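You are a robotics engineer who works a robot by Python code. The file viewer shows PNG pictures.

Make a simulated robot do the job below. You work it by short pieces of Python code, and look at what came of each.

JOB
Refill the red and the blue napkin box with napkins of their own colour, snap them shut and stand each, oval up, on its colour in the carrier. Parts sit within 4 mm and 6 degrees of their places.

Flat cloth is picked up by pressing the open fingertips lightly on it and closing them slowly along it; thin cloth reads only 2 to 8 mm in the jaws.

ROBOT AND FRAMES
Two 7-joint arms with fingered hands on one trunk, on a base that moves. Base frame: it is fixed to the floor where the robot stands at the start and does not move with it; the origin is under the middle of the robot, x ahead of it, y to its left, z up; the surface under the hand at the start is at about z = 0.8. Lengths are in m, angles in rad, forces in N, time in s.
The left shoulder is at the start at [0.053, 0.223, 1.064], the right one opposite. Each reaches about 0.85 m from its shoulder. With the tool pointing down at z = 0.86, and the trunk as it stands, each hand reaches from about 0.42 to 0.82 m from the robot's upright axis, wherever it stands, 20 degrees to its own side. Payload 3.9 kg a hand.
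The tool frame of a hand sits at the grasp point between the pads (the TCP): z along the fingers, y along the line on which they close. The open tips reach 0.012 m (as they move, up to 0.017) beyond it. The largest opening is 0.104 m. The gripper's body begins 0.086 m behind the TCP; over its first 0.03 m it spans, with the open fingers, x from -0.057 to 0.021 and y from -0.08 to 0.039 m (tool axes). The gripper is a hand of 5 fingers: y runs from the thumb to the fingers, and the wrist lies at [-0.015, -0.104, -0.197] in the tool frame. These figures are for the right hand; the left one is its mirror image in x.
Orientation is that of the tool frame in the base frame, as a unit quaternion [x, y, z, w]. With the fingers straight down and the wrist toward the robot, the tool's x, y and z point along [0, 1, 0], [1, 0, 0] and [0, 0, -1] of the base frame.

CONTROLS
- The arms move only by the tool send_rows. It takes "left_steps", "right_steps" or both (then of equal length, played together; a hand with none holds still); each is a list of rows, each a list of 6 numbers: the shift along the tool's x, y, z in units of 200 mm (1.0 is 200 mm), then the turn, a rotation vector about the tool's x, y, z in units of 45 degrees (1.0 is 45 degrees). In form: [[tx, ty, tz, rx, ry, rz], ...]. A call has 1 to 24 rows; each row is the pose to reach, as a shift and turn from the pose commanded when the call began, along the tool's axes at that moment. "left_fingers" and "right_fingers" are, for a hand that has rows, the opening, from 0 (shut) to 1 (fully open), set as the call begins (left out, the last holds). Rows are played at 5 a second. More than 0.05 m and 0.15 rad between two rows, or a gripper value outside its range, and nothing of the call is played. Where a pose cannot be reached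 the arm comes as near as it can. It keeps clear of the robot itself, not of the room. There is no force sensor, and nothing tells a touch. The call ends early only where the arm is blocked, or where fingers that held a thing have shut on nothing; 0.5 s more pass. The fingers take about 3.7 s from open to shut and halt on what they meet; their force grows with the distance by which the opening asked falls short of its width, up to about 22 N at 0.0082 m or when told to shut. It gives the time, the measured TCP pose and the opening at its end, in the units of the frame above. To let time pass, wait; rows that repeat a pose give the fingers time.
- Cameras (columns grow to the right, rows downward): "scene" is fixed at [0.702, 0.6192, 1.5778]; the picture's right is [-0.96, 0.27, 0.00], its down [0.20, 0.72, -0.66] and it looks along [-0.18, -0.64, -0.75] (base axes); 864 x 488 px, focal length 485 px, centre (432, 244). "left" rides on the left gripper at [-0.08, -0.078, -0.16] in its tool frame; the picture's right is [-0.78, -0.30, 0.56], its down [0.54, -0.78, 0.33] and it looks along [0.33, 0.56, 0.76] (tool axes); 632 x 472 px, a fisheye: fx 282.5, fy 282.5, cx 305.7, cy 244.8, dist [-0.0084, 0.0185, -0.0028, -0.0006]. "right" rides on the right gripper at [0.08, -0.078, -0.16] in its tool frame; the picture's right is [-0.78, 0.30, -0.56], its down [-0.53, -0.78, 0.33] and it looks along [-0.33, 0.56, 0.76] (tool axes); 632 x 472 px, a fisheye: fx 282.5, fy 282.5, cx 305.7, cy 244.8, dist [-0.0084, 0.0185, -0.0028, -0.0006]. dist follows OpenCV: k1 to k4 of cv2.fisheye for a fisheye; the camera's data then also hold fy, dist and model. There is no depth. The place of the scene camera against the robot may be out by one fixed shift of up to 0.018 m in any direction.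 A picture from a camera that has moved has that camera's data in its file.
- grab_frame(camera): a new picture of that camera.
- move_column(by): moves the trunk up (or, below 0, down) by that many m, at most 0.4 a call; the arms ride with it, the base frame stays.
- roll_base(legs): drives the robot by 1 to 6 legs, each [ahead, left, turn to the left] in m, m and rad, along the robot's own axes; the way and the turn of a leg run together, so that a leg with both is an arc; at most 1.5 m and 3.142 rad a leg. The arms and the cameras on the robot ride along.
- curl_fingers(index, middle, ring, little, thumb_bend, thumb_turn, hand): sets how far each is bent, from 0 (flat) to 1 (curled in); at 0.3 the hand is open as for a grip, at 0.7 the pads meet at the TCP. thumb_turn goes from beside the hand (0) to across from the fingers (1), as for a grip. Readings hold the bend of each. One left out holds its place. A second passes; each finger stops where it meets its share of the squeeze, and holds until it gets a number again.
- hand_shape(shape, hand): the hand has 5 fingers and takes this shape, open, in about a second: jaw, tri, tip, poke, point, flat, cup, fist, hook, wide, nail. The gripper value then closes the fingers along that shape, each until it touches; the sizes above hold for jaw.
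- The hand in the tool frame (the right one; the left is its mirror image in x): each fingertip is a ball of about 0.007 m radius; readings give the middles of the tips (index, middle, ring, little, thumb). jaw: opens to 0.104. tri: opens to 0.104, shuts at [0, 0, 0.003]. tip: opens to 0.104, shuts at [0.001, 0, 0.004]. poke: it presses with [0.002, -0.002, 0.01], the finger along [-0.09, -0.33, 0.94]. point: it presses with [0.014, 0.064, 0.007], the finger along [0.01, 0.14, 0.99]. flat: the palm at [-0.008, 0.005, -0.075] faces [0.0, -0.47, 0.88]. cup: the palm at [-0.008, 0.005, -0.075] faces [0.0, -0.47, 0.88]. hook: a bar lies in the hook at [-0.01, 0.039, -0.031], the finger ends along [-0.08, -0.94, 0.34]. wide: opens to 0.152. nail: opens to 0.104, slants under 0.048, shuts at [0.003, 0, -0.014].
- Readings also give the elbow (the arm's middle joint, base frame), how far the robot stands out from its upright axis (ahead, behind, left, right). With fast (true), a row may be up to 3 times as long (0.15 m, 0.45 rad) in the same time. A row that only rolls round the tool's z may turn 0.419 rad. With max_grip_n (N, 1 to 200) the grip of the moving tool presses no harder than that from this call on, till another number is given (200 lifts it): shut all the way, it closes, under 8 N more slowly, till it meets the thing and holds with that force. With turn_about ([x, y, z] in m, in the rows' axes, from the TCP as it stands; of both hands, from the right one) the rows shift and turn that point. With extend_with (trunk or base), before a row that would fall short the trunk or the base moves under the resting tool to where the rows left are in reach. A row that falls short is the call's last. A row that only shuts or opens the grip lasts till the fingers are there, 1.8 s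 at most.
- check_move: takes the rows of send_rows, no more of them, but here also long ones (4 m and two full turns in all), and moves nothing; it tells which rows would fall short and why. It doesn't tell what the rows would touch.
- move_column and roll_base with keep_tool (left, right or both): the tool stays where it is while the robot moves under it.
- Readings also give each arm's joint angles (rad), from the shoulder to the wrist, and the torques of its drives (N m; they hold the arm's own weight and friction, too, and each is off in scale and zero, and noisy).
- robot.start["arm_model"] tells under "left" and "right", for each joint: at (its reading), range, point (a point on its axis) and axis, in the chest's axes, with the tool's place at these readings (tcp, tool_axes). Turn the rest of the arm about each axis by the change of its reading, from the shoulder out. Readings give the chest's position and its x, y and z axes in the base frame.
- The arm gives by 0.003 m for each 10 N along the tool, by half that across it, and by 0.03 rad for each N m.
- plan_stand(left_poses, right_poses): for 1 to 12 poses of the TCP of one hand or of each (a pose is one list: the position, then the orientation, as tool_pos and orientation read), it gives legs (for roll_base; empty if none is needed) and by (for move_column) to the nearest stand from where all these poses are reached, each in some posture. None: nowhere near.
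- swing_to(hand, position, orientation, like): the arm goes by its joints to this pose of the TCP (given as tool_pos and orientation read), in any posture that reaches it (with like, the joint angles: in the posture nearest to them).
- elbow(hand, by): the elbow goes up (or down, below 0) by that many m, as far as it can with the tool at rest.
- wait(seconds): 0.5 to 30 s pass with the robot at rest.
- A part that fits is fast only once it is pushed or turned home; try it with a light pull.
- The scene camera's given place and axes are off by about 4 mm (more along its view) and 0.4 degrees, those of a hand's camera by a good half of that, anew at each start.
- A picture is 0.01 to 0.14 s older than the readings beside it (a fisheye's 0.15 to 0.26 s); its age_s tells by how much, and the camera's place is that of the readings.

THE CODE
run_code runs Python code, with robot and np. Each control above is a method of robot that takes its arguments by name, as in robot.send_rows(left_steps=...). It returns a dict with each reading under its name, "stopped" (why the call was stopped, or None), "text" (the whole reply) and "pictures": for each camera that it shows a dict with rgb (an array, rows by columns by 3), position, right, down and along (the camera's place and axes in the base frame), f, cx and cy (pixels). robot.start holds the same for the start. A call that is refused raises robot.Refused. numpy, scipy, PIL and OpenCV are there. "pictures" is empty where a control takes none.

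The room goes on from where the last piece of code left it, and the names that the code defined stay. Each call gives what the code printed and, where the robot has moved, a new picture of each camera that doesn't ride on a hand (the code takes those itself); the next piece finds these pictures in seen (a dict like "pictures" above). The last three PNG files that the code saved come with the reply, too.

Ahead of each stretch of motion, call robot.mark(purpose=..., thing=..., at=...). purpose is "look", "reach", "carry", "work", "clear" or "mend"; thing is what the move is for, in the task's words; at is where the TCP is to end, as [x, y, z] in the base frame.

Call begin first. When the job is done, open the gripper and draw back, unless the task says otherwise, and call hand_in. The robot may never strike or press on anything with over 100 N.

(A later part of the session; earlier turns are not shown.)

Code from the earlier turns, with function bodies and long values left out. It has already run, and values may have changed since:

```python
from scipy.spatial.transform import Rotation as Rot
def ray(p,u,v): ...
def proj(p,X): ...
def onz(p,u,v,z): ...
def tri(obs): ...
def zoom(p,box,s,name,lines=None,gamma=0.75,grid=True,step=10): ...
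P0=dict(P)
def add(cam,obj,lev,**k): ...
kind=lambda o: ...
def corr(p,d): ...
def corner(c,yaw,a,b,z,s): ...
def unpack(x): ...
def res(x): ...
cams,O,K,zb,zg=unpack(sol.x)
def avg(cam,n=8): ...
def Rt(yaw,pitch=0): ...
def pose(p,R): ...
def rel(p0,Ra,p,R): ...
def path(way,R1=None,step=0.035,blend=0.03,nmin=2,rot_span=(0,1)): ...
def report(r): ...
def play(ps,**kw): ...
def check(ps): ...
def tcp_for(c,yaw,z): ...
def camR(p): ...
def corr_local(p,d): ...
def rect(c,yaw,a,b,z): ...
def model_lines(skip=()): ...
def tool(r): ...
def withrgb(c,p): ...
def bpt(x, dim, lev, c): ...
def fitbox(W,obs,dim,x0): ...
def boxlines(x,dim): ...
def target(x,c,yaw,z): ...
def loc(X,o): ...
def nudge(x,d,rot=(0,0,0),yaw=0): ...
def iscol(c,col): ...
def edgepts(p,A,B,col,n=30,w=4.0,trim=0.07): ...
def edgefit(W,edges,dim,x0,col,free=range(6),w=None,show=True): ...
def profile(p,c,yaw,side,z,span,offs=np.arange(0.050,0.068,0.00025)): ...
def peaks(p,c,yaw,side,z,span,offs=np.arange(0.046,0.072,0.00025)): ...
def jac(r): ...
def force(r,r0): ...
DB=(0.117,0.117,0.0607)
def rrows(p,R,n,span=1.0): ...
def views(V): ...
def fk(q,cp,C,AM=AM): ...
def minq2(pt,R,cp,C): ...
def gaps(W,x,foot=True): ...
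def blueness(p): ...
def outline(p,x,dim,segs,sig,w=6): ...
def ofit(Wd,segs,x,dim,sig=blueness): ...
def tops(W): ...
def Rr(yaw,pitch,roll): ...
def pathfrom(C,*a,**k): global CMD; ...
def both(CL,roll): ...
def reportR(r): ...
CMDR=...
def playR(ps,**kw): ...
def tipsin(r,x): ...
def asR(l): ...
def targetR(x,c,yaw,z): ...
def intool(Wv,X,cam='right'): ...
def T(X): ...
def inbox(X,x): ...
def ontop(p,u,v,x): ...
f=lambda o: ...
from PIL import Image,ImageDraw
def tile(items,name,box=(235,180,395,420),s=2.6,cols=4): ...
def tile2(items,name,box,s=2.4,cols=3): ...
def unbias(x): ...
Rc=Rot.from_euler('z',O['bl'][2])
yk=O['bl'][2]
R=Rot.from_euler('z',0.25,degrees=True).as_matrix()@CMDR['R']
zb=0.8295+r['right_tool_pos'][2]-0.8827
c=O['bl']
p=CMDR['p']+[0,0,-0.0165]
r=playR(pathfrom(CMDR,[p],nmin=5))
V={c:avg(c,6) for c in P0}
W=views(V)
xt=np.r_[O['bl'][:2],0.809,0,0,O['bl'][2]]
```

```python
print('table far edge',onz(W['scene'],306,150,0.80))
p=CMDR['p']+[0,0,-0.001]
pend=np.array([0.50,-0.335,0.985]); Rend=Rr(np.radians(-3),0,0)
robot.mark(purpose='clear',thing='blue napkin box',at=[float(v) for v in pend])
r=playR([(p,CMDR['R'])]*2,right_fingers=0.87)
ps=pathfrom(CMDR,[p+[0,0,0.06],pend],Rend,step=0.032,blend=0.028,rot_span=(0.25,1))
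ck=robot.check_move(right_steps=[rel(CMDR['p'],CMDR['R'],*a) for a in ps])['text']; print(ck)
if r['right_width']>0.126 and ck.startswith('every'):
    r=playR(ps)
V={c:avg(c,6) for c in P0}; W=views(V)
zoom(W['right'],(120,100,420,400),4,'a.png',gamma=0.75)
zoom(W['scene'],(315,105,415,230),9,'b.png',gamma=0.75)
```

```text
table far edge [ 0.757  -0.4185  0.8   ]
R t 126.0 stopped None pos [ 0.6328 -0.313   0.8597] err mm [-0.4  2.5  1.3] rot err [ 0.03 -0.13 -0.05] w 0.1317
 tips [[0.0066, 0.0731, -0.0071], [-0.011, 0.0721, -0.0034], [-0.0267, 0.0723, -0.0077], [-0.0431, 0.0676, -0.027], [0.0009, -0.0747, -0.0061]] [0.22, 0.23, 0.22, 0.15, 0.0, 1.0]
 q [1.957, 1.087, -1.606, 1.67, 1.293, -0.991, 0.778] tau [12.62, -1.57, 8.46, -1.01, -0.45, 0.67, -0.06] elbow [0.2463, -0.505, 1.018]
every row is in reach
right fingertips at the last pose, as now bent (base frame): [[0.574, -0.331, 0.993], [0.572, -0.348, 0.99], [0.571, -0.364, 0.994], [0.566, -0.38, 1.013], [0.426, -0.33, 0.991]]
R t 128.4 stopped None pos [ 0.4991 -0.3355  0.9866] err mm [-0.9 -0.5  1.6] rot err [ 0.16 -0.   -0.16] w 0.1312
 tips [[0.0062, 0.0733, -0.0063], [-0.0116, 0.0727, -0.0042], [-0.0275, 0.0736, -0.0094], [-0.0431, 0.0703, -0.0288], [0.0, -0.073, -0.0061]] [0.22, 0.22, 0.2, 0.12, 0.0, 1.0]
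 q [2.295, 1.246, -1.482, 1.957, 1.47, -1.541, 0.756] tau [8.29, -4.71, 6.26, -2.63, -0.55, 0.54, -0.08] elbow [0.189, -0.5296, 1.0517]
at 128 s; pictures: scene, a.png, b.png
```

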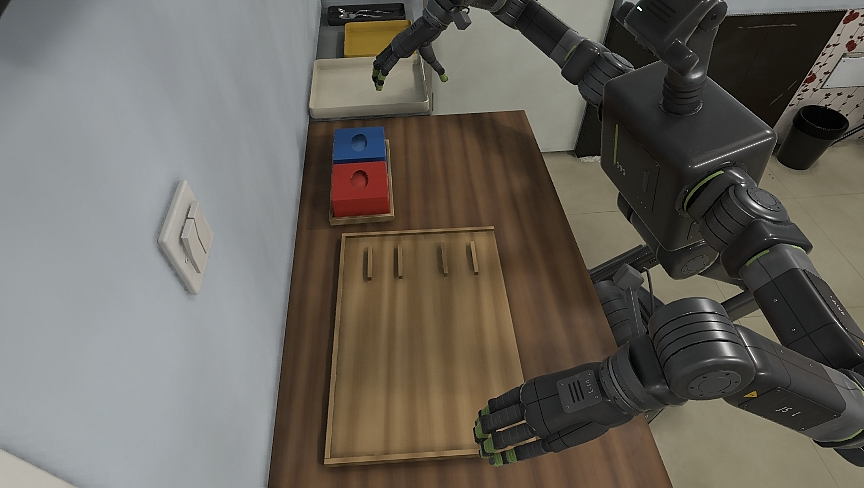

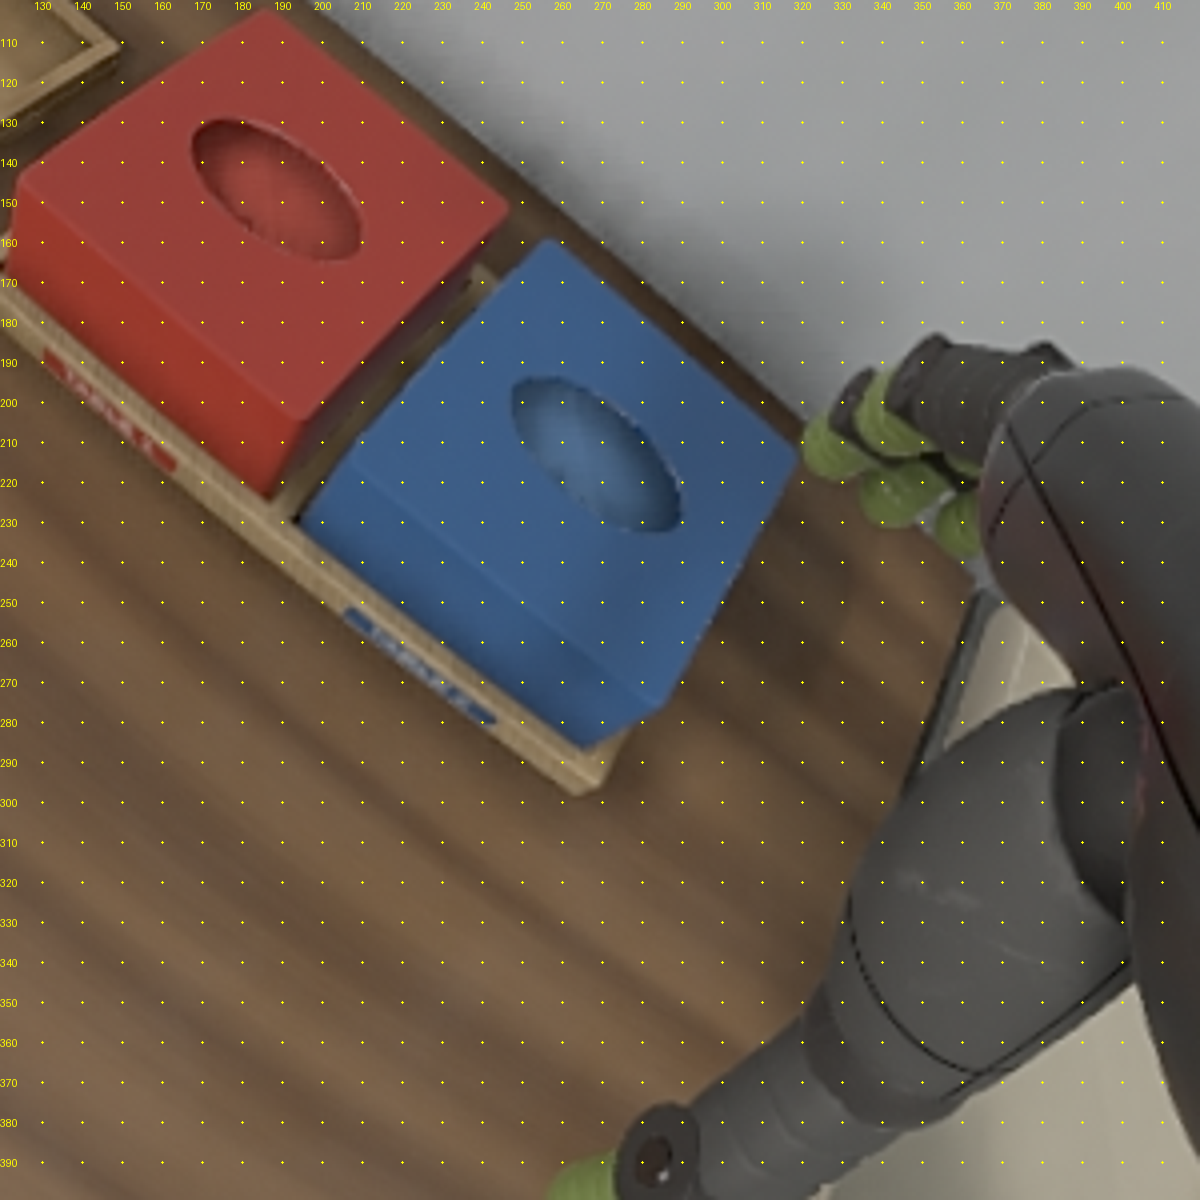

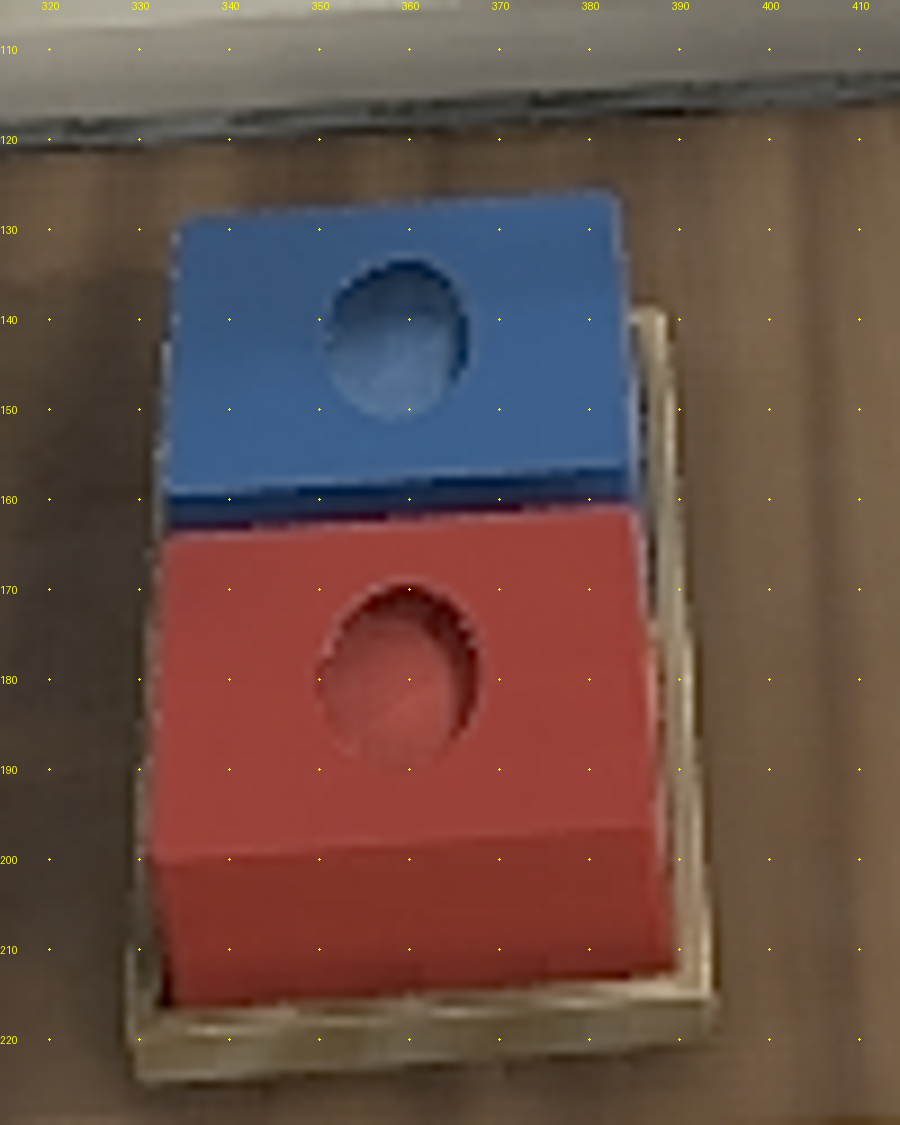

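```python
for lab,o,a,b in [('blue FL','bl',(256.5,158.5),(332.4,159.4)),('blue FR','bl',(319.3,213.3),(334.2,128.4)),('blue NR','bl',(285.3,277),(383,125.6)),('blue NL','bl',(204.5,213.5),(384.7,156.3)),
                ('red FR','rl',(247.3,151),(332.4,164)),('red NR','rl',(194.5,205),(385,160.6)),('red NL','rl',(123.5,143),(387.8,196.3))]:
    X,e=tri([(W['right'],*a),(W['scene'],*b)]); print(lab,loc(X,o),e)
a=np.asarray(robot.start['pictures']['scene']['rgb']).astype('uint8'); b=np.clip(V['scene']['rgb'],0,255).astype('uint8')
Image.fromarray(np.hstack([a[:,130:680],b[:,130:680]])).resize((1760,781),Image.BICUBIC).save('a.png')
```

```text
blue FL [ 58.1  58.7 870.6] [array([ 0.1, -0.1]), array([0.1, 0.1])]
blue FR [ 57.2 -56.8 871.3] [array([ 0.3, -0.2]), array([0.1, 0.2])]
blue NR [-58.6 -56.6 872.4] [array([-0.7,  0.3]), array([-0.3, -0.2])]
blue NL [-58.4  59.9 871.3] [array([-0.2,  0. ]), array([-0.1, -0. ])]
red FR [ 57.1 -55.6 870.7] [array([ 0.1, -0.1]), array([0.1, 0.1])]
red NR [-58.9 -56.  871.1] [array([-0.3,  0.1]), array([-0.2, -0.1])]
red NL [-59.3  59.8 871. ] [array([-1.1,  0.6]), array([-0.7, -0.3])]
at 128 s; pictures: a.png
```

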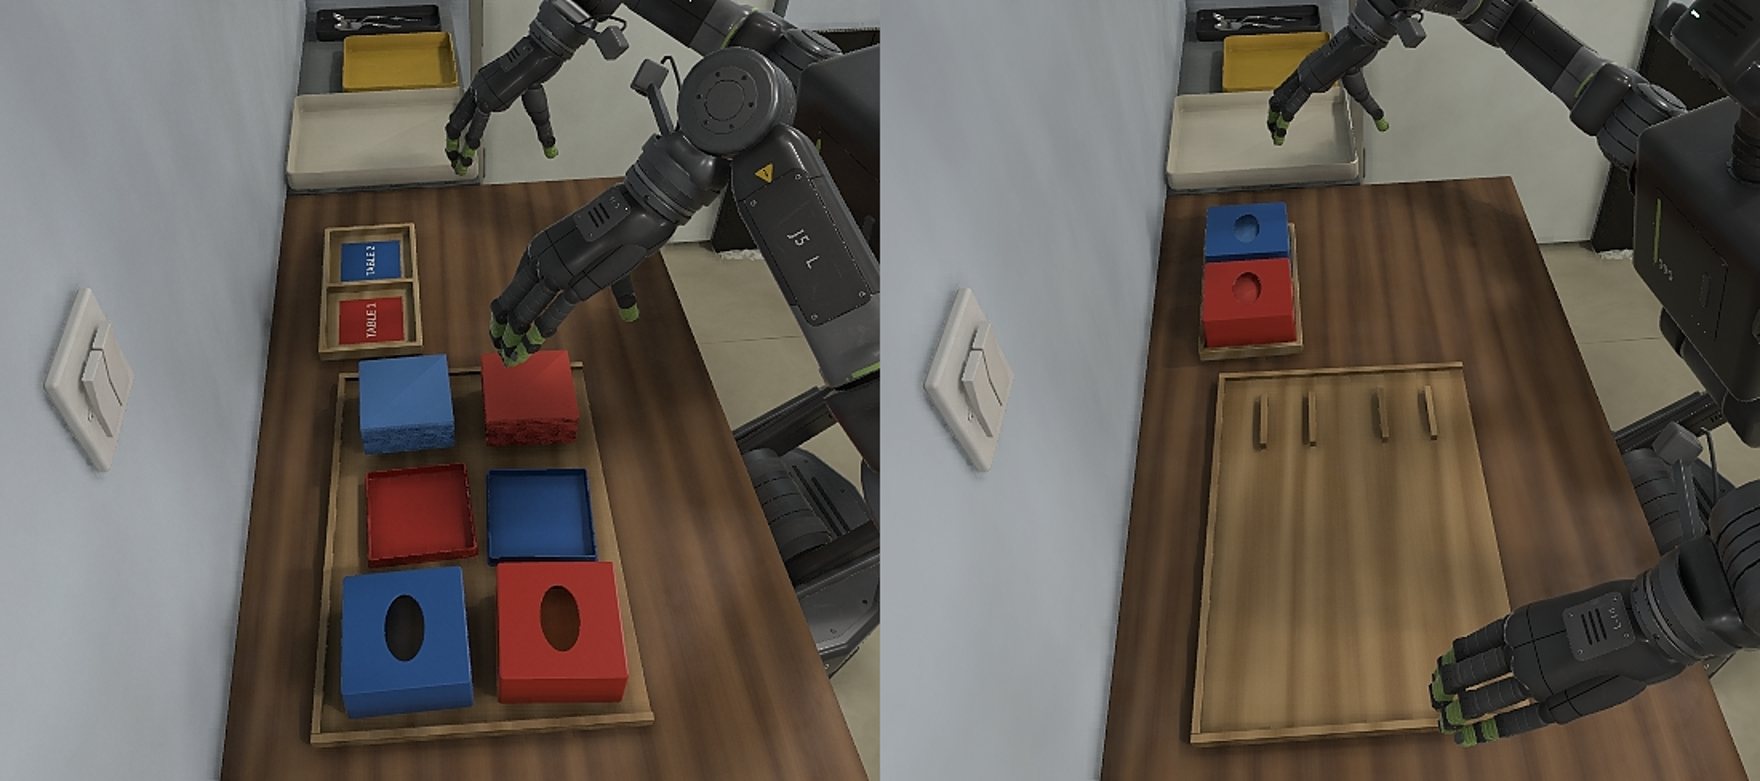

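Request:
hand_in()

```text
Handed in.
```

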